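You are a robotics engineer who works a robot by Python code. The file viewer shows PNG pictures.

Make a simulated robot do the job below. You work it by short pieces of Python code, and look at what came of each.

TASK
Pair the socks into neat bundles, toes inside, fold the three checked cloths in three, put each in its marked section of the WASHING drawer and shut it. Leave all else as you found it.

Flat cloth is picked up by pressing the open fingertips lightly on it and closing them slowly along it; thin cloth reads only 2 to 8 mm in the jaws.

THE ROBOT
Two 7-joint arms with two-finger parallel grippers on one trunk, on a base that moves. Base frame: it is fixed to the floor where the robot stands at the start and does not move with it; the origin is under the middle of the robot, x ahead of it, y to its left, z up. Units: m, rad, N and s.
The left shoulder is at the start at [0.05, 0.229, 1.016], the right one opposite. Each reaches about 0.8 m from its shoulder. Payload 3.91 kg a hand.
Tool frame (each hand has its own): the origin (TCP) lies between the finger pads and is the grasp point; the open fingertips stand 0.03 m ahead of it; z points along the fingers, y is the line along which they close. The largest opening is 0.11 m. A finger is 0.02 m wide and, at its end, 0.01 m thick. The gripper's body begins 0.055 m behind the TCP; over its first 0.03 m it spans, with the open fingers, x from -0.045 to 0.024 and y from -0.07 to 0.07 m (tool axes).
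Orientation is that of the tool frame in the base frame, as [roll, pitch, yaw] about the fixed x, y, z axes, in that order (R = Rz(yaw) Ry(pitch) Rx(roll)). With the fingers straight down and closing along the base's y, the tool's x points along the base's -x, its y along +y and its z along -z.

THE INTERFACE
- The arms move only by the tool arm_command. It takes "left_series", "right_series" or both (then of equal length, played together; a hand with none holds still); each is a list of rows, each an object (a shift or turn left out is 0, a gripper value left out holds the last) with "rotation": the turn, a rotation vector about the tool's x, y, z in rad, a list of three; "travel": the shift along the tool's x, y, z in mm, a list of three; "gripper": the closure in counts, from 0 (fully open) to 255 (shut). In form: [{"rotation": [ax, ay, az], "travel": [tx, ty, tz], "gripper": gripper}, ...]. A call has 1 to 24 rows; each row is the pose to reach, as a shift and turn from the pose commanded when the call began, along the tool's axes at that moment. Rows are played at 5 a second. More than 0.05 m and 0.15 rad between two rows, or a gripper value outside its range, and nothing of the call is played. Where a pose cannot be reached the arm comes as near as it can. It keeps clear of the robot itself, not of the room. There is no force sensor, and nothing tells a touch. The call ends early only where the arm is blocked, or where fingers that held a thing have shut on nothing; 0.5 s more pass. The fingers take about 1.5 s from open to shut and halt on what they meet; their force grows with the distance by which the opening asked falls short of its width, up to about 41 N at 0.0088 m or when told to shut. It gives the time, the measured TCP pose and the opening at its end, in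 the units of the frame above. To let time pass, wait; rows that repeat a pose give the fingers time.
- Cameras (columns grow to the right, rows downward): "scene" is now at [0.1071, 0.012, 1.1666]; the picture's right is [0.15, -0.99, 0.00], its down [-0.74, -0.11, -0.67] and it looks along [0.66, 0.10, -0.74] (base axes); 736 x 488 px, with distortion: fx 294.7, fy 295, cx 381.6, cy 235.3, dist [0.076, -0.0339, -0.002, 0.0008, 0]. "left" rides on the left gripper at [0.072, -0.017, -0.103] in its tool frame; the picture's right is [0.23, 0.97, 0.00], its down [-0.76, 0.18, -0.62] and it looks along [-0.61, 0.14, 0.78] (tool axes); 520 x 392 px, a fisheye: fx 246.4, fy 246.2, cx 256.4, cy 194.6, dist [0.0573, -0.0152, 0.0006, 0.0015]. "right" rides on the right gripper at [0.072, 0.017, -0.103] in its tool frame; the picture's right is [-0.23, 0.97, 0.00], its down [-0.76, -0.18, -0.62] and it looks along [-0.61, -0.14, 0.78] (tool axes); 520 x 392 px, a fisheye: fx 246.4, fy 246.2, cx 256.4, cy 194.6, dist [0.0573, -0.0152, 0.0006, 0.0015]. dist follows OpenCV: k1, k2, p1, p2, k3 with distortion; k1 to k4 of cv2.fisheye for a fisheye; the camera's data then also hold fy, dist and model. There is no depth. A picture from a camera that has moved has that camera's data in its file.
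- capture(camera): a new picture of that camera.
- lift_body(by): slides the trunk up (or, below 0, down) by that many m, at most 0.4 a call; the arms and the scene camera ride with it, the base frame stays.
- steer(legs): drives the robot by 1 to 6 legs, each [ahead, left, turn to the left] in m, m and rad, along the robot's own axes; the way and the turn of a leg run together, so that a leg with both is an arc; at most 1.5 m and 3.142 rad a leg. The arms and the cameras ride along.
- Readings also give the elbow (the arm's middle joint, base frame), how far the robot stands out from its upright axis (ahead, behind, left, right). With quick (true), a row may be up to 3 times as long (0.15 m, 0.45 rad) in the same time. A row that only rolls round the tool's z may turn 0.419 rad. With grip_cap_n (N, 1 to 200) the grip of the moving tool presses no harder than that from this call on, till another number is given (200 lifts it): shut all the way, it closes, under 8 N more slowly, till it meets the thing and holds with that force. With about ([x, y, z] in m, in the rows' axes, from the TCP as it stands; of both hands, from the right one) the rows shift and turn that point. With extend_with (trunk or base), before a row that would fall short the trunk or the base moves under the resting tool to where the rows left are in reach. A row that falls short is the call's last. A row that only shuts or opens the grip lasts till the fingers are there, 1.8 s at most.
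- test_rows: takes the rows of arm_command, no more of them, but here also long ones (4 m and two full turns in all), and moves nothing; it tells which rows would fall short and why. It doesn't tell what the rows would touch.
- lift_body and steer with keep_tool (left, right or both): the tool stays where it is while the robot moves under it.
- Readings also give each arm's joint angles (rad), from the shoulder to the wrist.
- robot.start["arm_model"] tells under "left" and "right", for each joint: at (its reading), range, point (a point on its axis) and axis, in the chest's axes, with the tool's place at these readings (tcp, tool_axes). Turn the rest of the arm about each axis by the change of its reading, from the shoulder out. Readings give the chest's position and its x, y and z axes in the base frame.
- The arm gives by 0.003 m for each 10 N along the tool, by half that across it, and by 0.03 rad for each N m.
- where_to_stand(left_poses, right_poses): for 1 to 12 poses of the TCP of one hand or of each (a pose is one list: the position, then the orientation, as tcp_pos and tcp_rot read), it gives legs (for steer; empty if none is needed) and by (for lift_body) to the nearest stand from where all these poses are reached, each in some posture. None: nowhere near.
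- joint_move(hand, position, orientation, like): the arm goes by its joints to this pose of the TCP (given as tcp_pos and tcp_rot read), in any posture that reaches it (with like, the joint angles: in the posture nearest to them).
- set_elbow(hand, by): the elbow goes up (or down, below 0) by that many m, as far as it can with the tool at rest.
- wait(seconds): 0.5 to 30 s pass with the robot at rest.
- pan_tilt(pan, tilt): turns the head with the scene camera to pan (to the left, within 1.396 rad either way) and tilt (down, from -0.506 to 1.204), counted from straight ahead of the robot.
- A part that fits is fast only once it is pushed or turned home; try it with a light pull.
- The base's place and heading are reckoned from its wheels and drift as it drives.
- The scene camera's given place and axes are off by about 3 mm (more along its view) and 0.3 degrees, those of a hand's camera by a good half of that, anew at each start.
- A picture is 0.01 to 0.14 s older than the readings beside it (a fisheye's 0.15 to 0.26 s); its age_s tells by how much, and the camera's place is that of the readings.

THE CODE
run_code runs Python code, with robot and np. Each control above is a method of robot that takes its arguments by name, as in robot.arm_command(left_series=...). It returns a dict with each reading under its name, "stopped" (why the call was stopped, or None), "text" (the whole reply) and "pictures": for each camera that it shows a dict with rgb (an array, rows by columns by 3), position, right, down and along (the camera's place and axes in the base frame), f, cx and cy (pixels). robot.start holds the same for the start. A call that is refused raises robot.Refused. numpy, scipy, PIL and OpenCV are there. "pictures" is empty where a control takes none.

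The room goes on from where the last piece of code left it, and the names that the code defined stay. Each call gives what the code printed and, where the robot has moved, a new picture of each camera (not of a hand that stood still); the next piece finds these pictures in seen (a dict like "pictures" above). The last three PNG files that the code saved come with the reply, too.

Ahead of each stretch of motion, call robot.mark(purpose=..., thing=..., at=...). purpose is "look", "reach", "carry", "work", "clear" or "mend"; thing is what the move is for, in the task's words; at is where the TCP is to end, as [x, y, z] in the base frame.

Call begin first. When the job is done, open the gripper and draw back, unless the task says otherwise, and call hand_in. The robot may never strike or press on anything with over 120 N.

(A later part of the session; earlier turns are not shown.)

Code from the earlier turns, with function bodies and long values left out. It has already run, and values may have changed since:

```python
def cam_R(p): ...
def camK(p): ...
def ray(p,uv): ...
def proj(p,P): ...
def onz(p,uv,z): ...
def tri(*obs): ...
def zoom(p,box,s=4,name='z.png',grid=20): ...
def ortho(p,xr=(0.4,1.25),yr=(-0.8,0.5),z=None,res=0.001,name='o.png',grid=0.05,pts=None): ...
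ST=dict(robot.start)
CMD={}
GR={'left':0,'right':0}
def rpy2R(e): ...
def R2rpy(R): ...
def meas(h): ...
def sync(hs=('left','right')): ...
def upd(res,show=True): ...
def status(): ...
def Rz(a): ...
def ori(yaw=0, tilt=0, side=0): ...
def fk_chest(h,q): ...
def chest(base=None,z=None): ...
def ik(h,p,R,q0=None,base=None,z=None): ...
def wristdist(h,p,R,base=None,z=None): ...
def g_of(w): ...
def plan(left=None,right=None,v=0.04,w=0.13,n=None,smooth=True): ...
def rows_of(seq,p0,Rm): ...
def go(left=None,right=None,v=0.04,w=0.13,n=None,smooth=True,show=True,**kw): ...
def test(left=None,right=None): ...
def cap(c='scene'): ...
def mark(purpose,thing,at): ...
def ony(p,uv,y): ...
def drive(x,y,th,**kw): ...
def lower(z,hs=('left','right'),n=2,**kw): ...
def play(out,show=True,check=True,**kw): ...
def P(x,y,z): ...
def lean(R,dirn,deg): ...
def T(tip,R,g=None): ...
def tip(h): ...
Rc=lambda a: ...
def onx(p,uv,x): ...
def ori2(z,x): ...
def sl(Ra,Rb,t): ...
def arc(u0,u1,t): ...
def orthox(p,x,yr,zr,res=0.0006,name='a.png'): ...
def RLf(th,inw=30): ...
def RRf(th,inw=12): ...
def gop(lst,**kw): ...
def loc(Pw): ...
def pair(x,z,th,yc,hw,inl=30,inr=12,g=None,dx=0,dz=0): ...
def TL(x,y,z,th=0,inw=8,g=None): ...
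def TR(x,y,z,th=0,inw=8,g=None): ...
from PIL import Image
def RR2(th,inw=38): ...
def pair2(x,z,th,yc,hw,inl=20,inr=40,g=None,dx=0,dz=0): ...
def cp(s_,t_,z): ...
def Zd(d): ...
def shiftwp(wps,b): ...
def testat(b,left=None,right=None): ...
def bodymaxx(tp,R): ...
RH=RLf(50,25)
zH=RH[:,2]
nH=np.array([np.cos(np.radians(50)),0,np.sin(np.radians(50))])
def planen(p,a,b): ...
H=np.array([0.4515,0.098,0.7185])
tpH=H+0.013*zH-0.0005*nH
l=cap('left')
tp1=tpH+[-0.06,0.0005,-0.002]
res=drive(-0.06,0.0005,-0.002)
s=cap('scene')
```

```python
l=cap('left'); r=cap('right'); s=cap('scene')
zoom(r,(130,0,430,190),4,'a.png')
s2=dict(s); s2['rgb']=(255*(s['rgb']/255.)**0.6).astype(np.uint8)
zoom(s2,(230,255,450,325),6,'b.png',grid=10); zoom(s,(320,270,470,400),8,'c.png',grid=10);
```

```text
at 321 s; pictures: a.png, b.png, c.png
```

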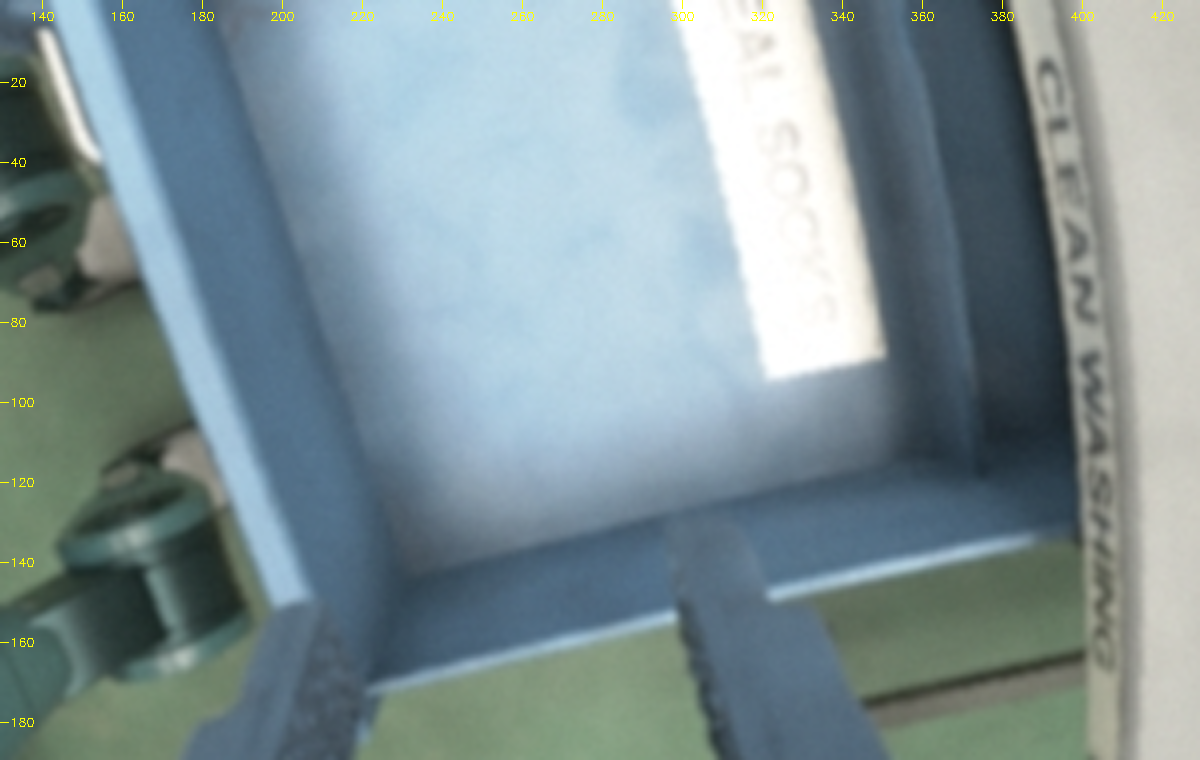

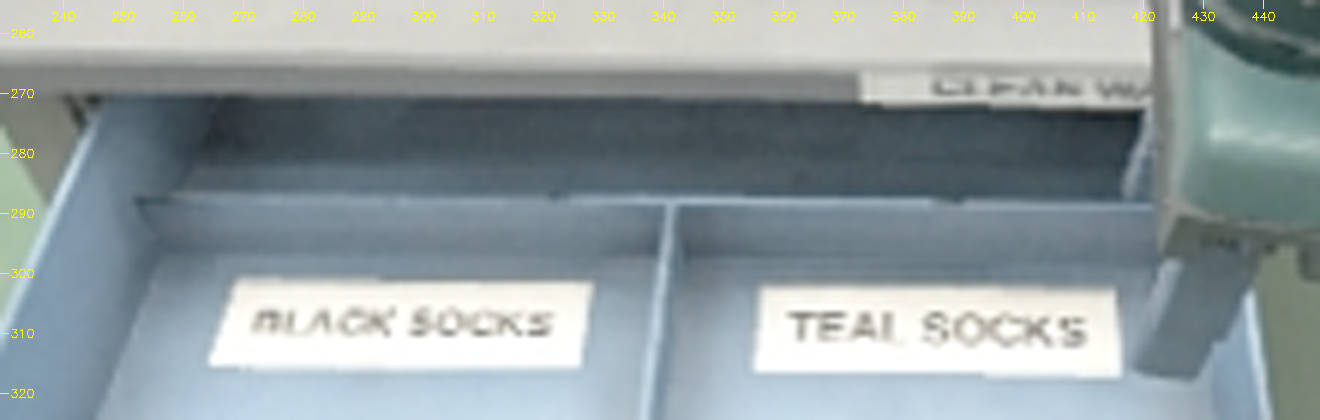

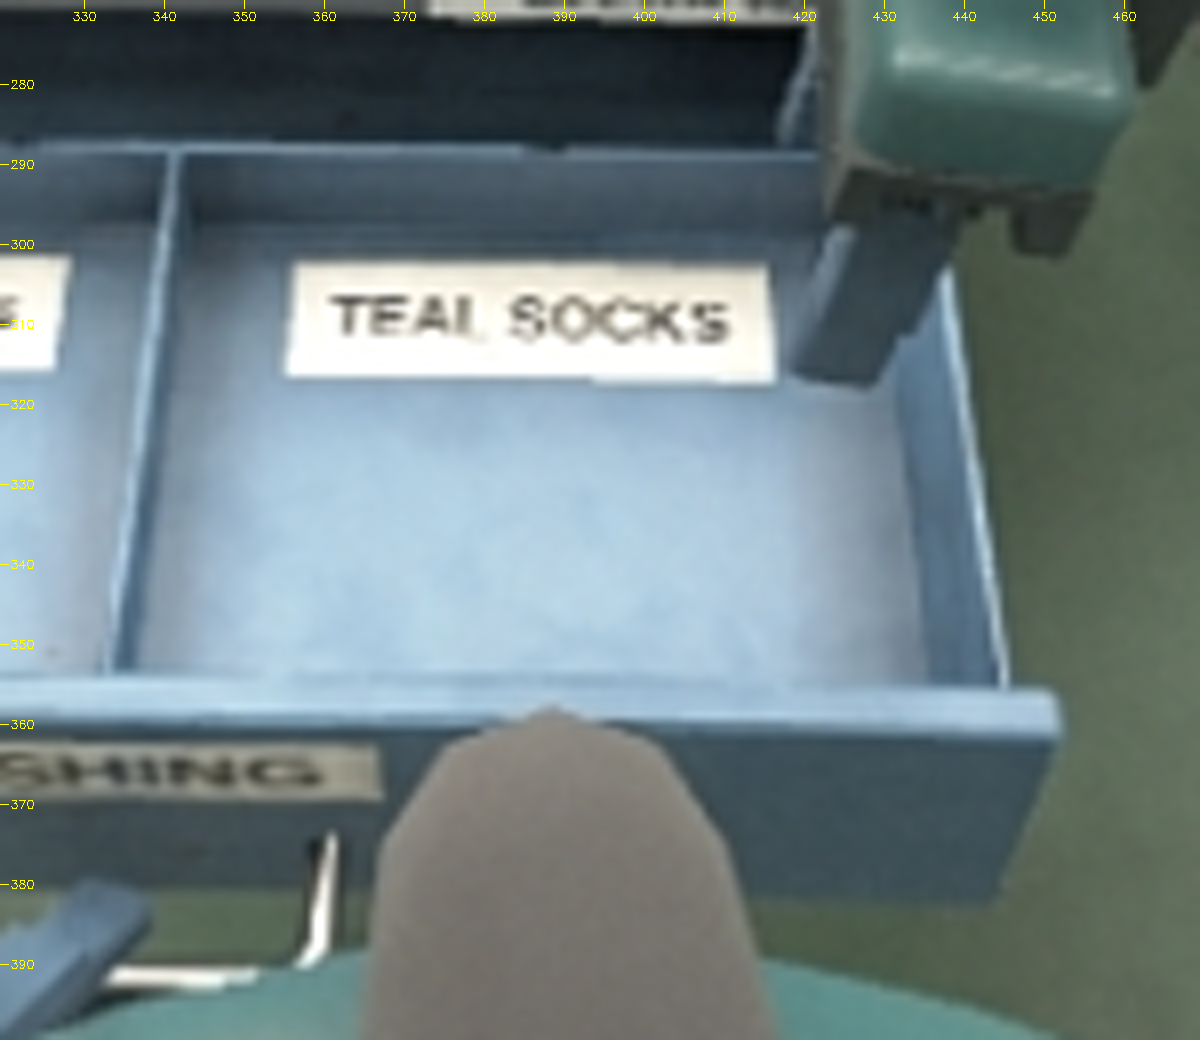

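```python
print('label near right',tri((s,(416.3,317.3)),(r,(320.5,94.5))),'far right',tri((s,(415.3,302.5)),(r,(351,88.5))))
zf=tri((s,(416.3,317.3)),(r,(320.5,94.5)))[0][2]
for n_,uv in (('divider foot',(380,297.5)),('left wall foot',(256,297)),('left wall foot near',(235,352)),('right wall foot',(435.5,355)),('right wall foot2',(431.5,318)),('mid div foot',(341.5,297)),('back floor visible',(340,271))): print(n_,onz(s,uv,zf).round(4))
print('r: front right foot',onz(r,(228,143),zf).round(4),'div foot',onz(r,(357,113),zf).round(4))
xd=onz(s,(380,297.5),zf)[0][0]
print('div top',onx(s,(380,288.2),xd).round(4),onx(s,(341.3,288),xd).round(4),onx(s,(252,287.5),xd).round(4))
yr_=onz(s,(435.5,355),zf)[0][1]
print('side top',ony(s,(445,355),yr_-0.003).round(4), ony(s,(438,305),yr_-0.003).round(4))
print('front top', onx(s,(452,361),0.278).round(4), onx(s,(200,358.5),0.278).round(4),'bottom',onx(s,(444,382.5),0.278).round(4), onx(s,(220.5,380),0.278).round(4))
print('table edge',onz(s,(340,266),0.82).round(4),onx(s,(340,270.5),0.483).round(4))
print(ST['stands out'])
```

```text
label near right (array([ 0.413 , -0.0816,  0.7034]), [0.0016, 0.0016]) far right (array([ 0.4526, -0.0825,  0.7049]), [0.0016, 0.0016])
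divider foot [[0.4685 0.0039 0.7034]]
left wall foot [[0.4722 0.3156 0.7034]]
left wall foot near [[0.3334 0.3177 0.7034]]
right wall foot [[ 0.3239 -0.1166  0.7034]]
right wall foot2 [[ 0.4117 -0.1192  0.7034]]
mid div foot [[0.4703 0.1015 0.7034]]
back floor visible [[0.5535 0.1136 0.7034]]
r: front right foot [[ 0.2794 -0.1097  0.7034]] div foot [[ 0.4549 -0.1143  0.7034]]
div top [[0.4685 0.0037 0.7436]] [[0.4685 0.0979 0.7448]] [[0.4685 0.3105 0.7493]]
side top [[ 0.289  -0.1196  0.7846]] [[ 0.3901 -0.1196  0.7948]]
front top [[ 0.278  -0.1308  0.7846]] [[0.278  0.3254 0.8036]] bottom [[ 0.278  -0.1314  0.6766]] [[0.278  0.3278 0.7   ]]
table edge [[0.4757 0.0944 0.82  ]] [[0.483  0.0977 0.7944]]
[0.47, 0.3, 0.31, 0.43]
at 321 s; pictures: none, as the robot has not moved
```

```python
def tt(h,wps):
    t=robot.test_rows(**{h+'_series':rows_of([(w[0],w[1],GR[h]) for w in wps],*CMD[h])})['text']; return t[:t.find('; with extend')] if '; with extend' in t else t
tp=tip('left'); print(tp)
for th,inw in ((50,25),(50,45),(35,25),(25,10),(25,30),(70,50),(80,65)):
    R=RLf(th,inw)
    print(th,inw,tt('left',[T(tp-[0.02*k,0,0],sl(CMD['left'][1],R,min(1,k/2))) for k in range(1,7)]))
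print('front panel grip')
for y in (0.29,0.22):
  for R,nm in ((RLf(0,0),'yaw90'),(RLf(0,15),'yaw90 in15'),(RLf(-15,10),'back15')):
    print(y,nm,tt('left',[T((0.23,0.16,0.80),RLf(30,20)),T((0.284,y,0.85),R),T((0.284,y,0.765),R),T((0.24,y,0.765),R),T((0.20,y,0.765),R),T((0.17,y,0.765),R),T((0.14,y,0.765),R)]))
for y in (-0.09,):
  for R,nm in ((RRf(0,0),'yaw90'),(RRf(0,25),'yaw90 in25'),(RRf(-25,10),'back25')):
    print(y,nm,tt('right',[T((0.284,y,0.85),R),T((0.284,y,0.765),R),T((0.24,y,0.765),R),T((0.20,y,0.765),R),T((0.17,y,0.765),R),T((0.14,y,0.765),R)]))
```

```text
[0.25346484 0.09523502 0.70897736]
50 25 left hand would fall short: row 1, 2, 3, 4, 5, 6 (row 1: the arm would meet the robot's body; short by 0.004 m and 0.0 rad; no clear posture reaches the last pose from here; it does with the base -0.1 m ahead and 0.0 to the left
50 45 left hand would fall short: row 2, 3, 4, 5, 6 (row 2: the arm would meet the robot's body; short by 0.008 m and 0.087 rad; no clear posture reaches the last pose from here; it does with the base -0.1 m ahead and 0.0 to the left
35 25 left hand would fall short: row 3, 4, 5, 6 (row 3: the arm would meet the robot's body; short by 0.006 m and 0.0 rad; no clear posture reaches the last pose from here; it does with the base -0.071 m ahead and 0.071 to the left
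25 10 left hand would fall short: row 1, 2, 3, 4, 5, 6 (row 1: the arm would meet the robot's body; short by 0.016 m and 0.227 rad; no clear posture reaches the last pose from here; it does with the base -0.071 m ahead and 0.071 to the left; it does with the tool turned by [-0.157, 0.175, -0.105] rad about the base axes
25 30 left hand would fall short: row 4, 5, 6 (row 4: the arm would meet the robot's body; short by 0.004 m and 0.0 rad; no clear posture reaches the last pose from here; it does with the base -0.071 m ahead and 0.071 to the left; it does with the tool turned by [0.052, 0.227, -0.122] rad about the base axes
70 50 left hand would fall short: row 2, 3, 4, 5, 6 (row 2: the arm would meet the robot's body; short by 0.015 m and 0.209 rad; no clear posture reaches the last pose from here; it does with the base -0.1 m ahead and 0.0 to the left
80 65 left hand would fall short: row 2, 3, 4, 5, 6 (row 2: the arm would meet the robot's body; short by 0.006 m and 0.175 rad; the last pose is in reach with the trunk moved by -0.2 m
front panel grip
0.29 yaw90 every row is in reach
0.29 yaw90 in15 every row is in reach
0.29 back15 every row is in reach
0.22 yaw90 every row is in reach
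0.22 yaw90 in15 every row is in reach
0.22 back15 every row is in reach
-0.09 yaw90 every row is in reach
-0.09 yaw90 in25 every row is in reach
-0.09 back25 every row is in reach
at 321 s; pictures: scene
```

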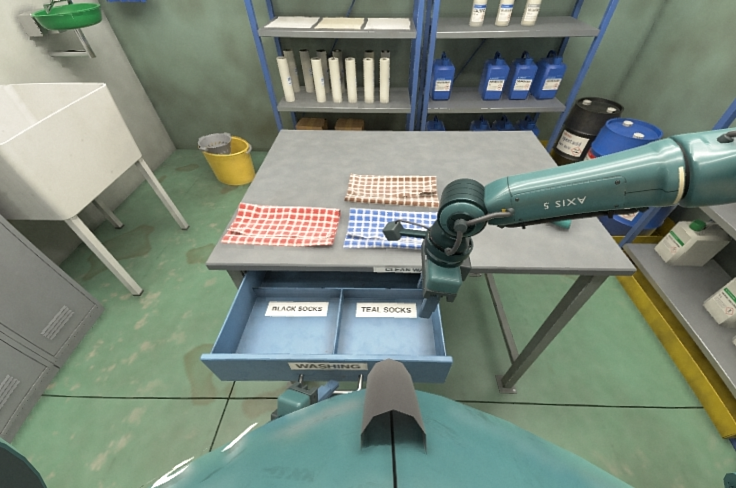

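```python
import re
bx,by,bt=ST['robot x, y, heading']
for y in (0.0,-0.06,-0.12):
  for z in (0.60,0.68,0.76,0.84,0.92):
    R=RRf(0,35)
    xs=np.arange(0.30,0.02,-0.015)
    t=tt('right',[T((bx+0.33,by+y,z),R)]+[T((bx+x,by+y,z),R) for x in xs])
    m=re.search(r'\(row (\d+): ([^;]*)',t)
    print(y,z,'ok' if not m else (round(xs[max(int(m.group(1))-2,0)],3),m.group(2)))
```

```text
0.0 0.6 (np.float64(0.21), "the arm would meet the robot's body")
0.0 0.68 (np.float64(0.21), "the arm would meet the robot's body")
0.0 0.76 (np.float64(0.15), "the arm would meet the robot's body")
0.0 0.84 (np.float64(0.15), 'joint 4 at its end (1 is at the shoulder)')
0.0 0.92 (np.float64(0.225), 'joint 4 at its end (1 is at the shoulder)')
-0.06 0.6 (np.float64(0.21), "the arm would meet the robot's body")
-0.06 0.68 (np.float64(0.21), "the arm would meet the robot's body")
-0.06 0.76 (np.float64(0.15), "the arm would meet the robot's body")
-0.06 0.84 (np.float64(0.18), 'joint 4 at its end (1 is at the shoulder)')
-0.06 0.92 (np.float64(0.24), 'joint 4 at its end (1 is at the shoulder)')
-0.12 0.6 (np.float64(0.21), "the arm would meet the robot's body")
-0.12 0.68 (np.float64(0.21), "the arm would meet the robot's body")
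-0.12 0.76 (np.float64(0.15), "the arm would meet the robot's body")
-0.12 0.84 (np.float64(0.195), 'joint 4 at its end (1 is at the shoulder)')
-0.12 0.92 (np.float64(0.255), 'joint 4 at its end (1 is at the shoulder)')
at 321 s; pictures: scene
```

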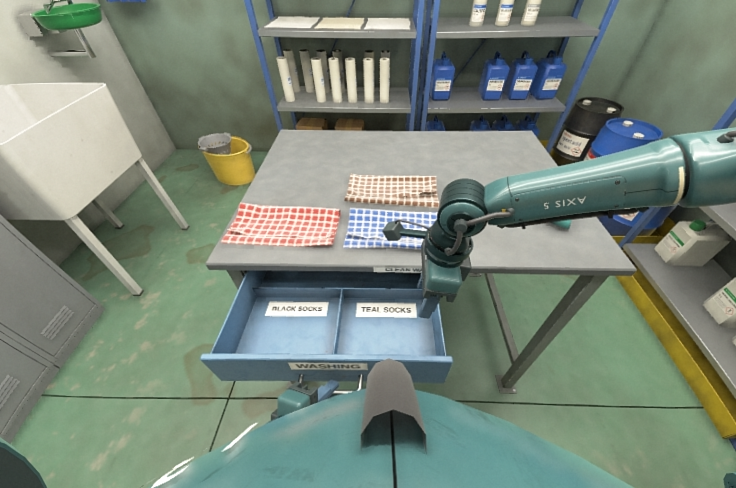

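```python
for ang in (-20,-35,-50,-70,-90,-110):
    u=np.array([np.cos(np.radians(ang)),np.sin(np.radians(ang)),0])
    for z in (0.62,):
        R=Zd(ang)@ori(180,0)   # camera outward; body reaches 0.045 toward the robot
        rs=np.arange(0.44,0.12,-0.015)
        b=np.array([bx,by,z])
        t=tt('right',[T(b+0.45*u+[0,0,0.15],R),T(b+0.45*u,R)]+[T(b+r_*u,R) for r_ in rs])
        m=re.search(r'\(row (\d+): ([^;]*); short by ([\d.]+)',t)
        print(ang,z,'ok' if not m else (int(m.group(1)),round(rs[max(int(m.group(1))-3,0)]+float(m.group(3)),3),m.group(2)))
for z in (0.62,0.66,0.70,0.72,0.74):
    R=ori(180,0); rs=np.arange(0.34,0.06,-0.015); b=np.array([bx,by-0.08,z]); u=np.array([1.,0,0])
    t=tt('right',[T(b+0.35*u+[0,0,0.15],ori(-150)),T(b+0.35*u,R)]+[T(b+r_*u,R) for r_ in rs])
    m=re.search(r'\(row (\d+): ([^;]*); short by ([\d.]+)',t)
    print('front',z,'ok' if not m else (int(m.group(1)),round(rs[max(int(m.group(1))-3,0)]+float(m.group(3)),3),m.group(2)))
```

```text
-20 0.62 (18, np.float64(0.221), "the arm would meet the robot's body")
-35 0.62 (16, np.float64(0.257), "the arm would meet the robot's body")
-50 0.62 (13, np.float64(0.299), "the arm would meet the robot's body")
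-70 0.62 (12, np.float64(0.31), 'joint 5 at its end (1 is at the shoulder)')
-90 0.62 (1, np.float64(0.768), 'joint 4 at its end (1 is at the shoulder)')
-110 0.62 (1, np.float64(0.885), 'joint 4 at its end (1 is at the shoulder)')
front 0.62 (13, np.float64(0.205), "the arm would meet the robot's body")
front 0.66 (14, np.float64(0.183), "the arm would meet the robot's body")
front 0.7 (15, np.float64(0.17), "the arm would meet the robot's body")
front 0.72 (15, np.float64(0.169), "the arm would meet the robot's body")
front 0.74 (15, np.float64(0.169), "the arm would meet the robot's body")
at 321 s; pictures: scene
```

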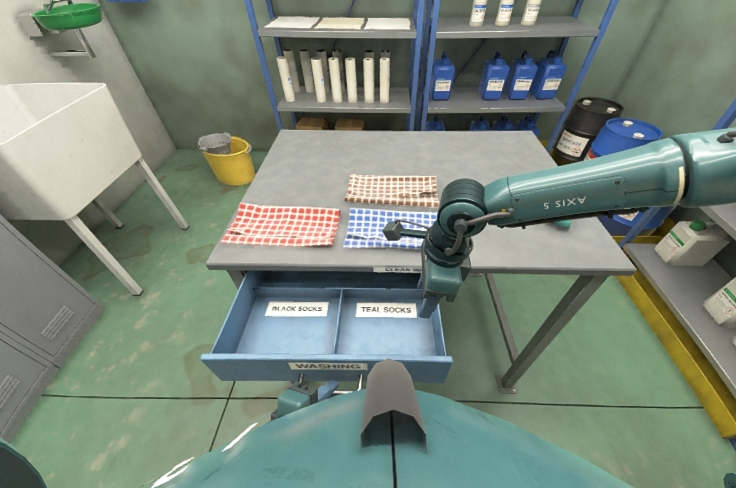

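```python
print('panel outer',onz(r,(166,70),0.79).round(4),'inner',onz(r,(175,68),0.79).round(4))
print('scene outer',onz(s,(410,360.3),0.79).round(4),'inner',onz(s,(410,355.3),0.79).round(4))
tp=tip('left'); g=g_of(0.028)
for dy in (0.01,0.02):
  for th in (45,40):
    W=[T(tp-0.028*zH+[0.003,dy,0.002],RLf(th,28),g),T(tp+[-0.02,0.07,0.07],RLf(35,28)),T((0.26,0.24,0.88),RLf(25,20)),T((0.40,0.2,0.92),ori(45,20)),T((0.55,0.09,0.90),ori(0,28))]
    print(dy,th,tt('left',W))
```

```text
panel outer [[0.2729 0.0012 0.79  ]] inner [[ 2.82e-01 -5.00e-04  7.90e-01]]
scene outer [[ 0.2765 -0.0524  0.79  ]] inner [[ 0.2857 -0.053   0.79  ]]
0.01 45 every row is in reach
0.01 40 every row is in reach
0.02 45 every row is in reach
0.02 40 every row is in reach
at 321 s; pictures: scene
```

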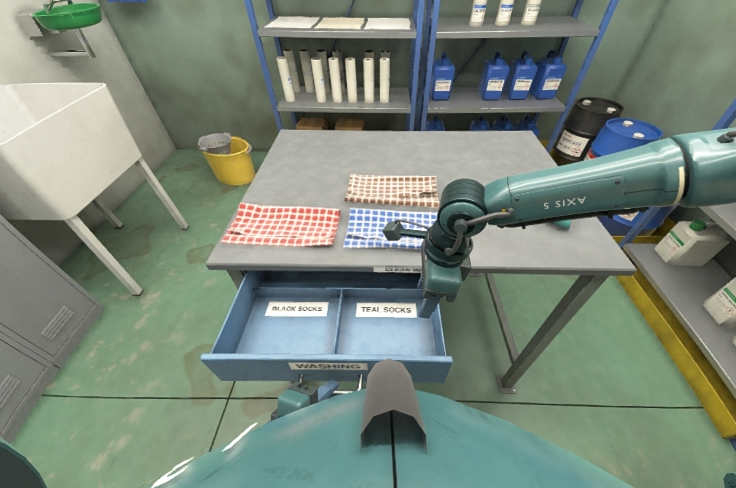

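```python
Rp=RRf(0,10); xp=0.2795; yp=-0.05
WL=[T(tp,RH,g),T(tp-0.028*zH+[0.003,0.012,0.002],RLf(47,27),g),T(tp+[-0.02,0.07,0.07],RLf(35,28)),T((0.26,0.24,0.88),RLf(25,20)),T((0.36,0.22,0.92),ori(60,15))]
WR=[T((0.33,-0.072,0.875),Rp),T((0.305,-0.063,0.865),Rp,g_of(0.042)),T((xp,yp,0.825),Rp),T((xp,yp,0.767),Rp),T((xp,yp,0.767),Rp,255)]
mark('reach','WASHING drawer',(xp,yp,0.797))
go(WL,WR,v=[0.03,0.015,0.03,0.03,0.03],n=[2,0,0,0,0])
```

```text
t 325.7 stopped None base [-0.063, 0.0015, -0.005] chest z 1.1863
  left [0.3553, 0.2136, 0.9498] [-3.14, 0.264, -2.096] open 0.0277 err mm [-0.8  0.3  0.8] elbow [0.189, 0.4239, 1.052] q [ 0.94  0.73 -1.    2.04 -2.18  2.01 -1.06]
  right [0.2765, -0.0547, 0.7969] [-3.133, -0.171, 1.553] open 0.0119 err mm [-3.   0.5  0.4] elbow [0.275, -0.3381, 1.1489] q [ 1.48  0.41 -2.18  1.92 -1.92  0.84  0.08]
at 326 s; pictures: scene, right, left
```

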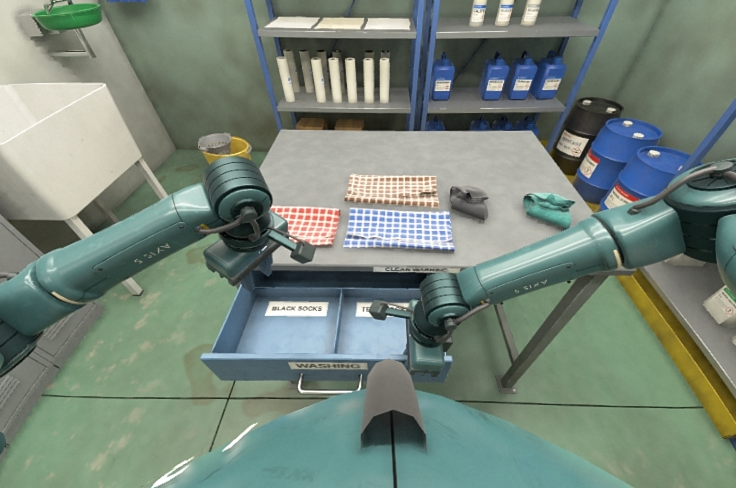

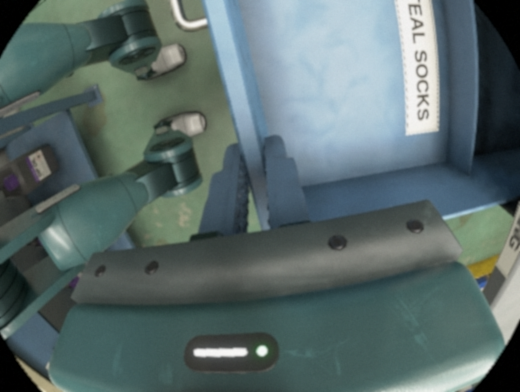

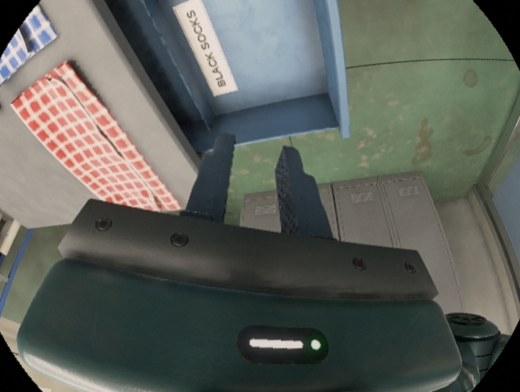

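```python
mark('work','WASHING drawer',(xp-0.088,yp,0.797))
go([T((0.47,0.16,0.93),ori(20,22),g_of(0.04))],[T((xp-0.088,yp+0.001,0.767),Rp)],v=0.012)
s=cap('scene'); zoom(s,(170,250,500,440),4,'a.png');
```

```text
t 328.6 stopped None base [-0.063, 0.0015, -0.005] chest z 1.1868
  left [0.4589, 0.1568, 0.958] [3.138, 0.385, -2.796] open 0.0393 err mm [-0.5  0.6  0.2] elbow [0.242, 0.3919, 1.1168] q [ 1.29  0.62 -1.37  1.76 -2.17  1.6  -1.7 ]
  right [0.1973, -0.0536, 0.7973] [-3.138, -0.171, 1.553] open 0.0119 err mm [5.8 0.6 0.8] elbow [0.2689, -0.342, 1.1261] q [ 1.4   0.42 -2.19  2.15 -2.2   0.96  0.39]
at 329 s; pictures: scene, right, left, a.png
```

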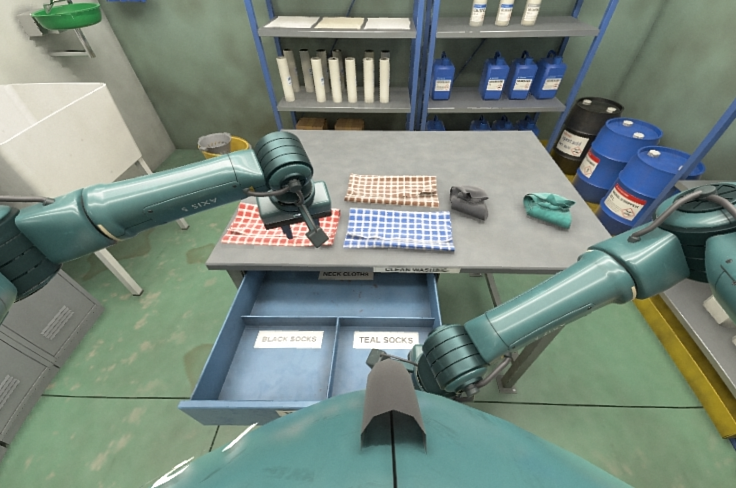

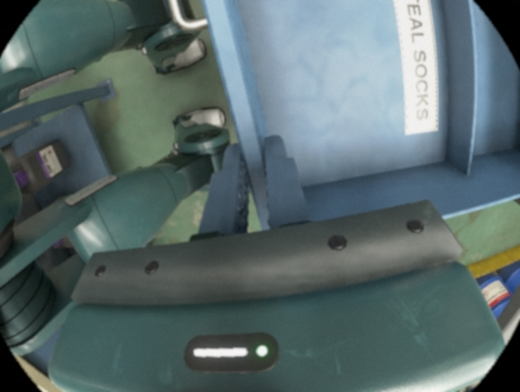

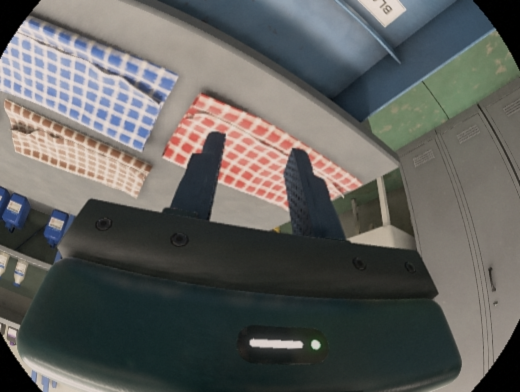

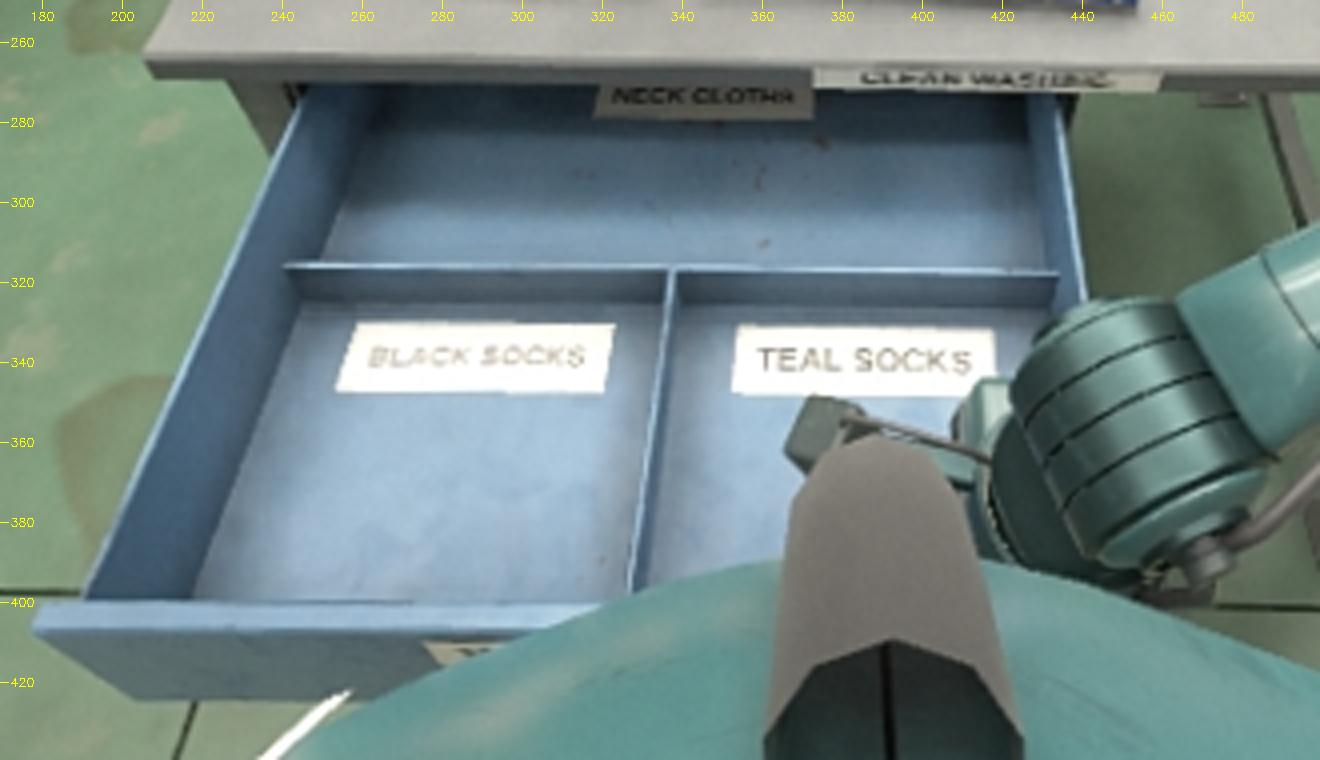

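```python
mark('work','WASHING drawer',(xp-0.120,yp,0.797))
go(None,[T((xp-0.120,yp+0.0015,0.767),Rp)],v=0.008)
s=cap('scene'); zoom(s,(170,250,500,440),4,'a.png')
ortho(s,(0.45,0.9),(-0.55,0.45),z=0.823,res=0.0008,name='o.png');
```

```text
t 330.1 stopped None base [-0.063, 0.0015, -0.005] chest z 1.1863
  left [0.4587, 0.1569, 0.958] [3.138, 0.385, -2.796] open 0.0393 err mm [-0.7  0.7  0.2] elbow [0.2419, 0.3931, 1.1168] q [ 1.29  0.62 -1.37  1.76 -2.17  1.6  -1.7 ]
  right [0.1659, -0.0532, 0.7976] [-3.138, -0.171, 1.553] open 0.0119 err mm [6.4 0.5 1.1] elbow [0.2689, -0.3367, 1.1139] q [ 1.36  0.41 -2.21  2.23 -2.29  1.01  0.51]
at 330 s; pictures: scene, right, a.png, o.png
```

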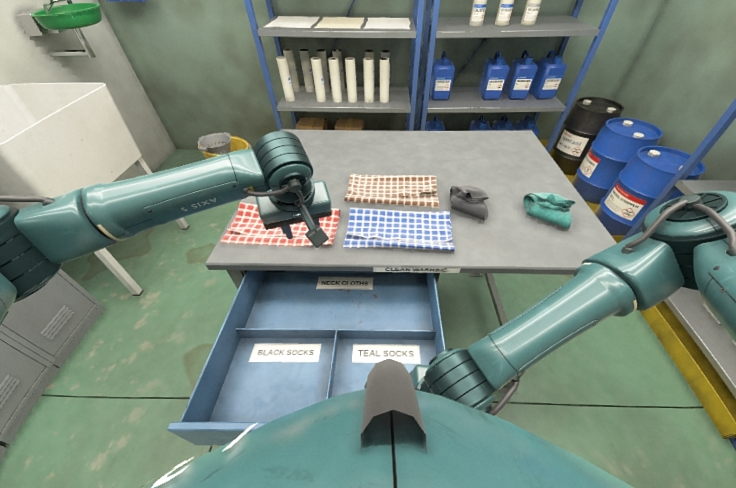

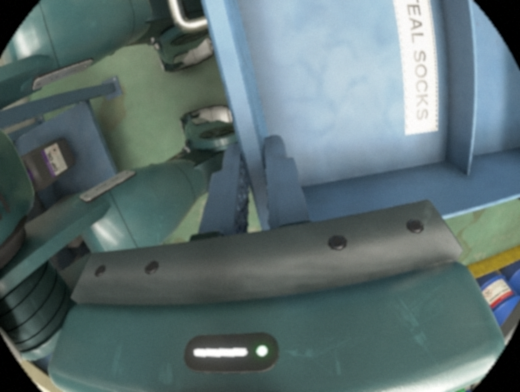

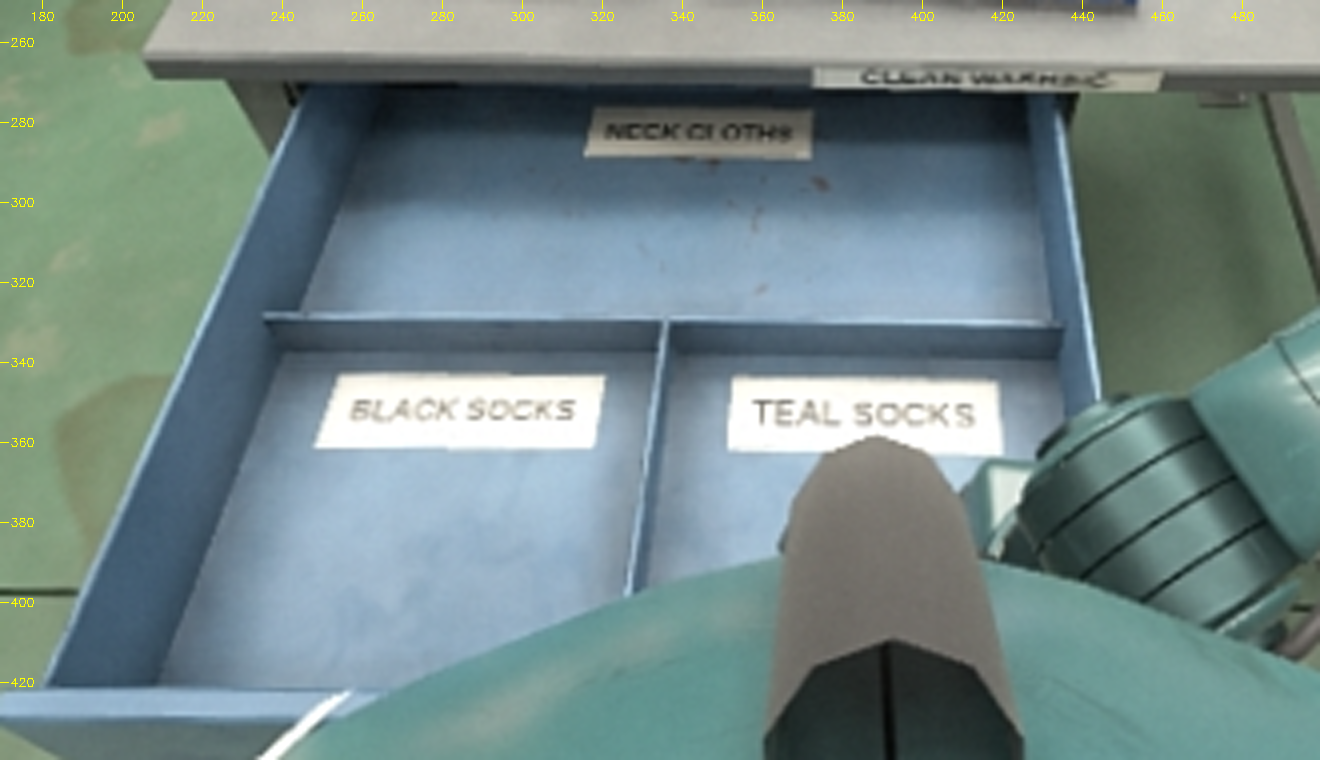

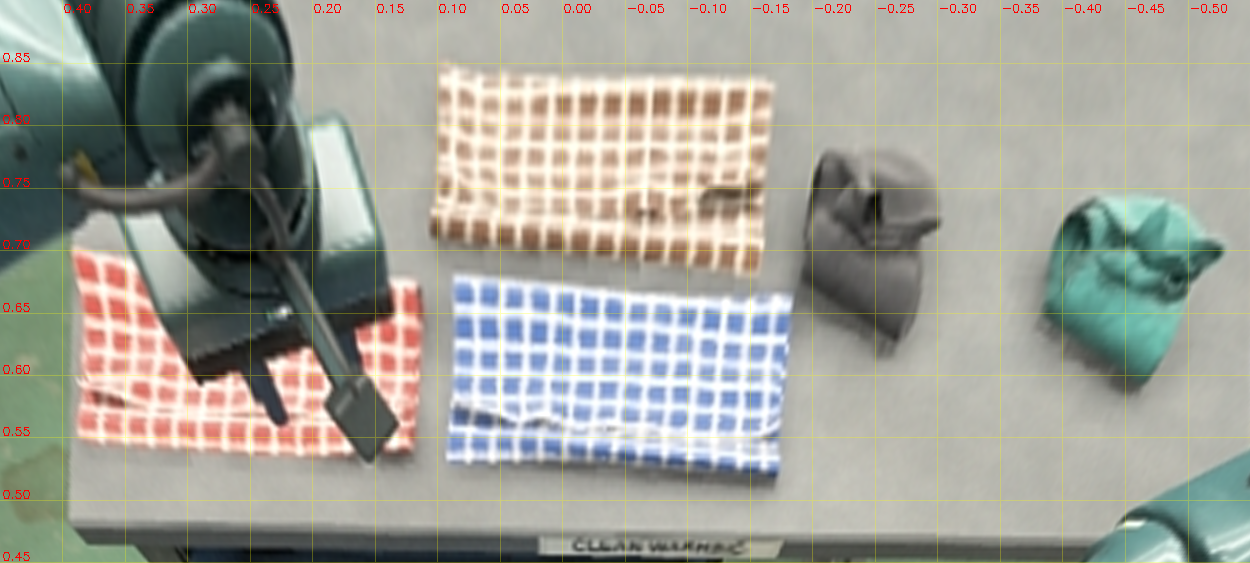

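```python
def RE(h,th,inw=3,yaw=0,base=0):
    sg=-1 if h=='left' else 1
    return Zd(yaw)@lean(lean(ori(base),(0,sg),inw),(1,0),th)
g=g_of(0.045)
x0=xp-0.120+0.006
WR=[T((x0,yp+0.0015,0.767),Rp,g_of(0.034)),T((x0+0.004,yp,0.825),Rp),T((0.27,-0.09,0.885),ori(-65,6),g),T((0.46,-0.15,0.905),RE('right',20,3,-15)),T((0.59,-0.16,0.862),RE('right',23,3,-2.5))]
pl=tip('left'); Rl=CMD['left'][1]
WL=[T(pl,Rl),T(pl,Rl),T(pl,Rl),T((0.54,0.10,0.91),RE('left',23,3,5),g),T((0.60,0.072,0.862),RE('left',23,3,-2.5))]
mark('reach','blue checked cloth',WR[-1][0])
go(WL,WR,v=[0.02,0.025,0.04,0.045,0.035],n=[2,0,0,0,0])
l=cap('left'); r=cap('right')
a=ortho(l,(0.50,0.70),(0.0,0.15),z=0.823,res=0.00025,name=None,grid=0.02); b=ortho(r,(0.50,0.70),(-0.24,-0.09),z=0.823,res=0.00025,name=None,grid=0.02)
Image.fromarray(np.hstack([a[:800,:600],b[:800,:600]])).save('a.png')
```

```text
t 335.4 stopped None base [-0.063, 0.0015, -0.005] chest z 1.1865
  left [0.5882, 0.0743, 0.8901] [-3.092, 0.4, 3.102] open 0.0452 err mm [-0.2  0.2  0.5] elbow [0.281, 0.2732, 1.098] q [ 1.27  0.21 -1.41  0.96 -2.1   1.15 -2.39]
  right [0.5787, -0.1614, 0.89] [3.084, 0.4, 3.093] open 0.0449 err mm [ 0.5 -0.3  0.4] elbow [0.281, -0.327, 1.19] q [ 1.62  0.38 -2.11  1.14 -1.6   0.8  -2.24]
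at 335 s; pictures: scene, right, left, a.png
```

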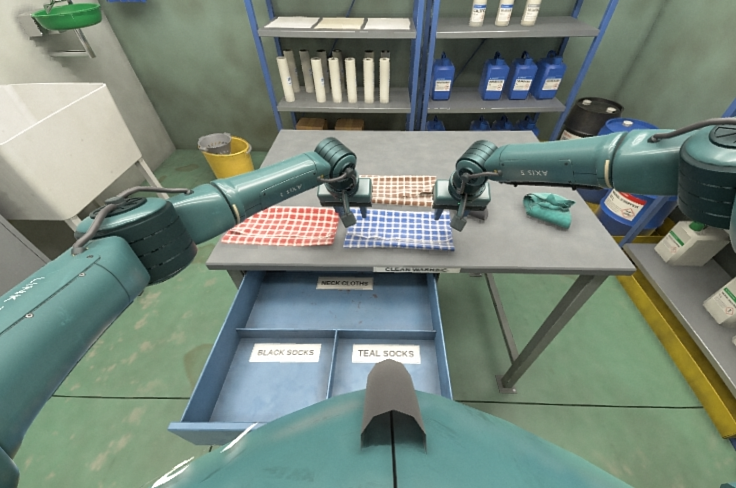

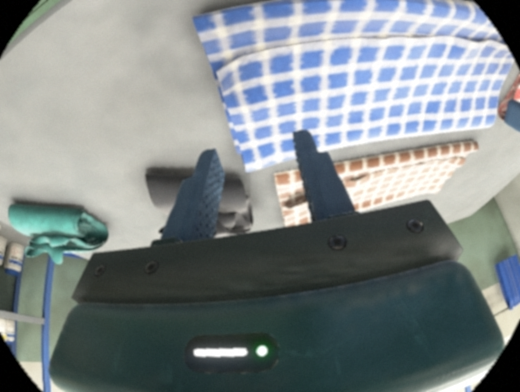

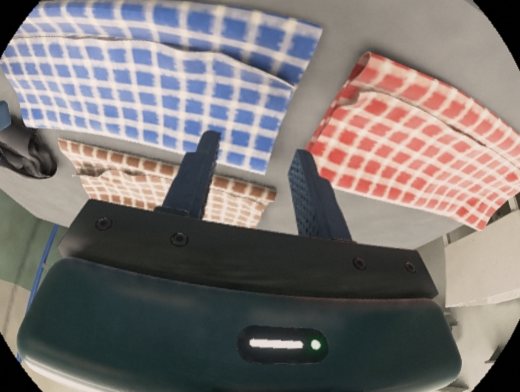

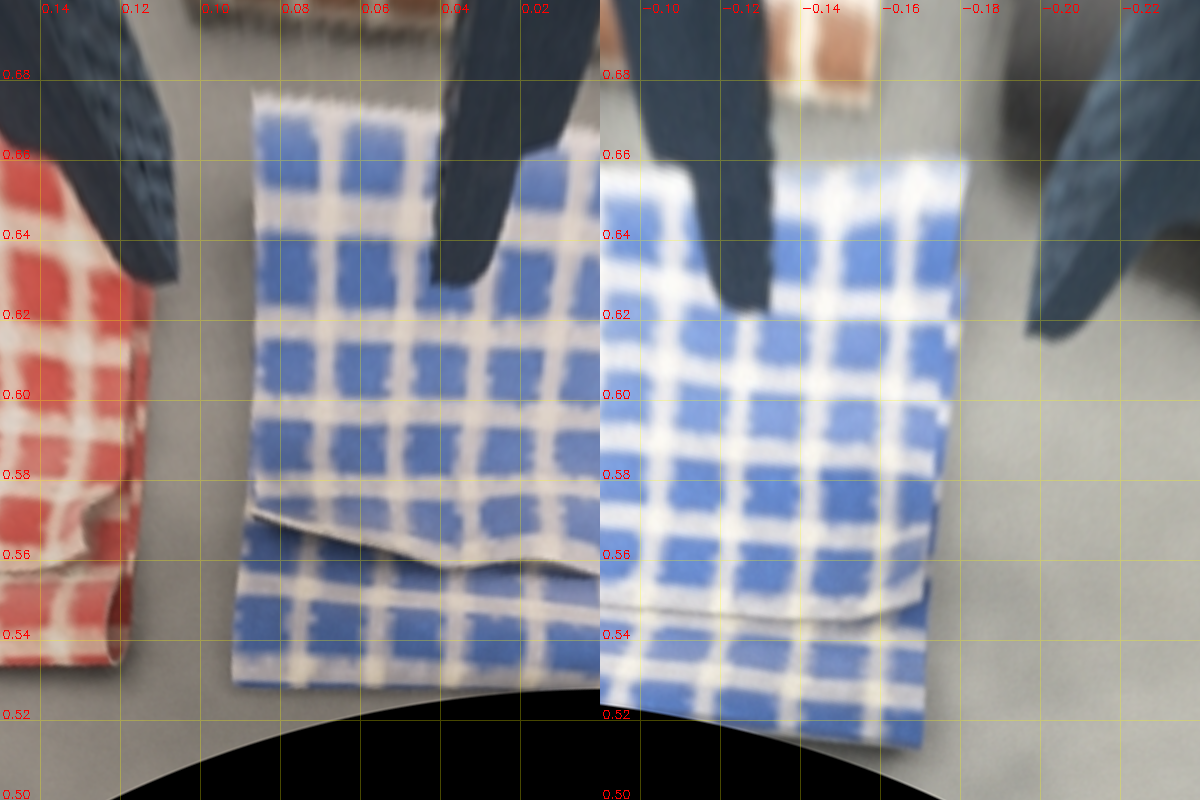

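```python
Rl,Rr=RE('left',23,3,-2),RE('right',23,3,-4)
pL=np.array([0.608,0.0685,0.8205]); pR=np.array([0.593,-0.1590,0.8205])
mark('reach','blue checked cloth',pL-0.03*Rl[:,2])
go([T(pL+[0,0,0.009],Rl),T(pL,Rl)],[T(pR+[0,0,0.009],Rr),T(pR,Rr)],v=[0.015,0.004])
l=cap('left'); r=cap('right')
Image.fromarray(np.hstack([zoom(l,(170,40,350,210),4,None),zoom(r,(170,40,350,210),4,None)])).save('a.png')
```

```text
t 337.1 stopped None base [-0.063, 0.0015, -0.005] chest z 1.1866
  left [0.5956, 0.0711, 0.8492] [-3.091, 0.402, 3.101] open 0.0452 err mm [-0.8  0.6  1.1] elbow [0.2789, 0.25, 1.082] q [ 1.22  0.13 -1.43  0.79 -2.11  1.04 -2.45]
  right [0.5816, -0.1595, 0.8495] [3.086, 0.401, 3.072] open 0.0449 err mm [0.4 0.2 1.4] elbow [0.2849, -0.3119, 1.1629] q [ 1.53  0.33 -2.12  1.04 -1.62  0.76 -2.22]
at 337 s; pictures: scene, right, left, a.png
```

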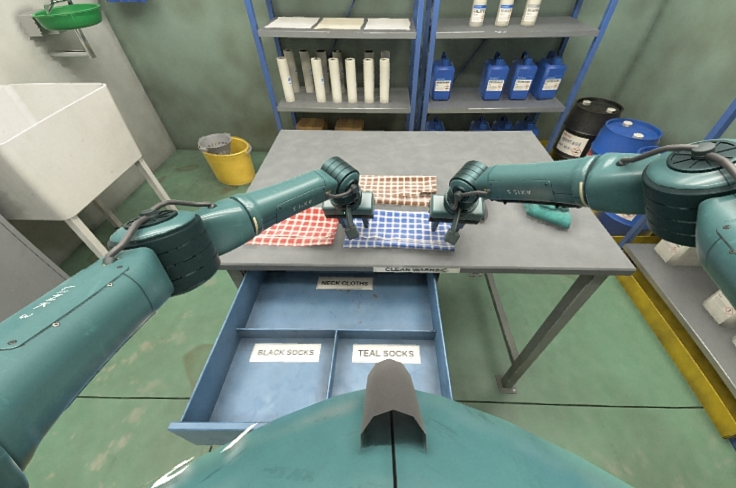

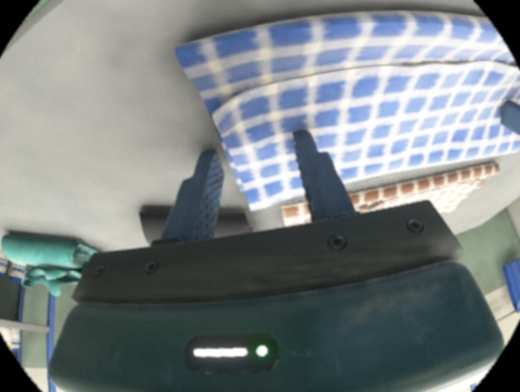

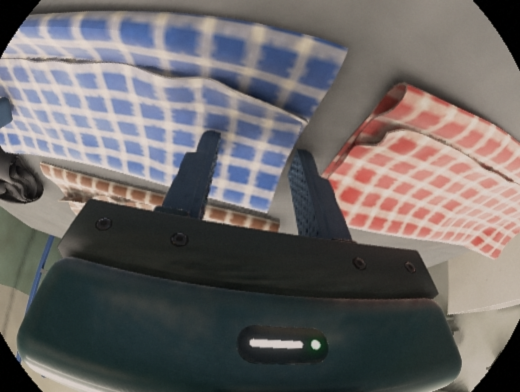

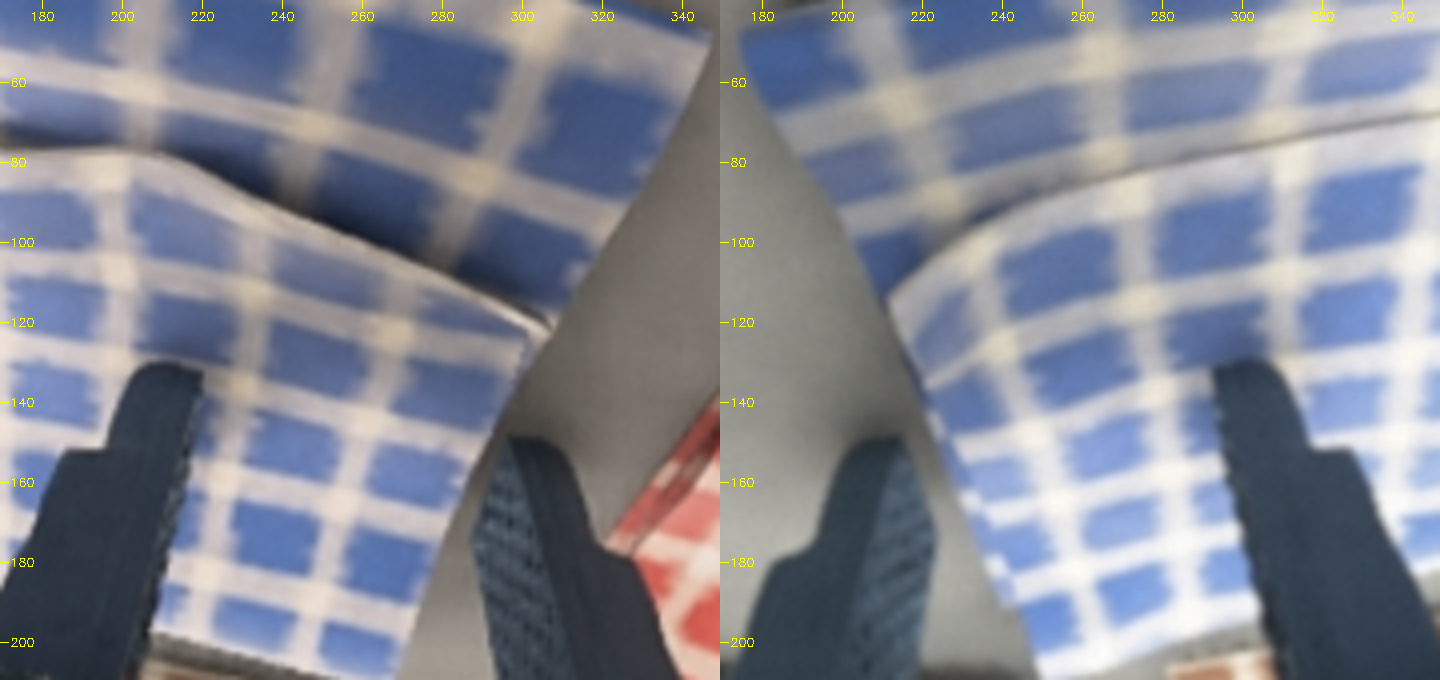

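```python
qL=pL-[0,0,0.002]; qR=pR-[0,0,0.002]
eL=qL+[-0.0007,-0.020,0]; eR=qR+[0.0014,0.020,0]
mark('work','blue checked cloth',eL+[0,0,0.06])
go([T(qL,Rl),T(eL,Rl,255),T(eL,Rl),T(eL+[0,-0.002,0.03],Rl)],[T(qR,Rr),T(eR,Rr,255),T(eR,Rr),T(eR+[0,0.002,0.03],Rr)],n=[1,8,1,3],smooth=False)
l=cap('left'); r=cap('right'); s=cap('scene')
Image.fromarray(np.hstack([zoom(l,(120,20,400,220),3,None),zoom(r,(120,20,400,220),3,None)])).save('a.png'); zoom(s,(320,170,480,270),7,'b.png');
```

```text
t 340.1 stopped None base [-0.063, 0.0015, -0.005] chest z 1.1863
  left [0.5951, 0.0494, 0.8768] [-3.086, 0.403, 3.107] open 0.0066 err mm [-0.6  0.9  0.7] elbow [0.2839, 0.242, 1.0951] q [ 1.26  0.1  -1.42  0.82 -2.1   1.1  -2.41]
  right [0.5822, -0.1378, 0.8759] [3.084, 0.398, 3.07] open 0.0076 err mm [-0.4 -0.1 -0.2] elbow [0.2881, -0.3021, 1.181] q [ 1.59  0.29 -2.12  1.07 -1.59  0.8  -2.19]
at 340 s; pictures: scene, right, left, a.png, b.png
```

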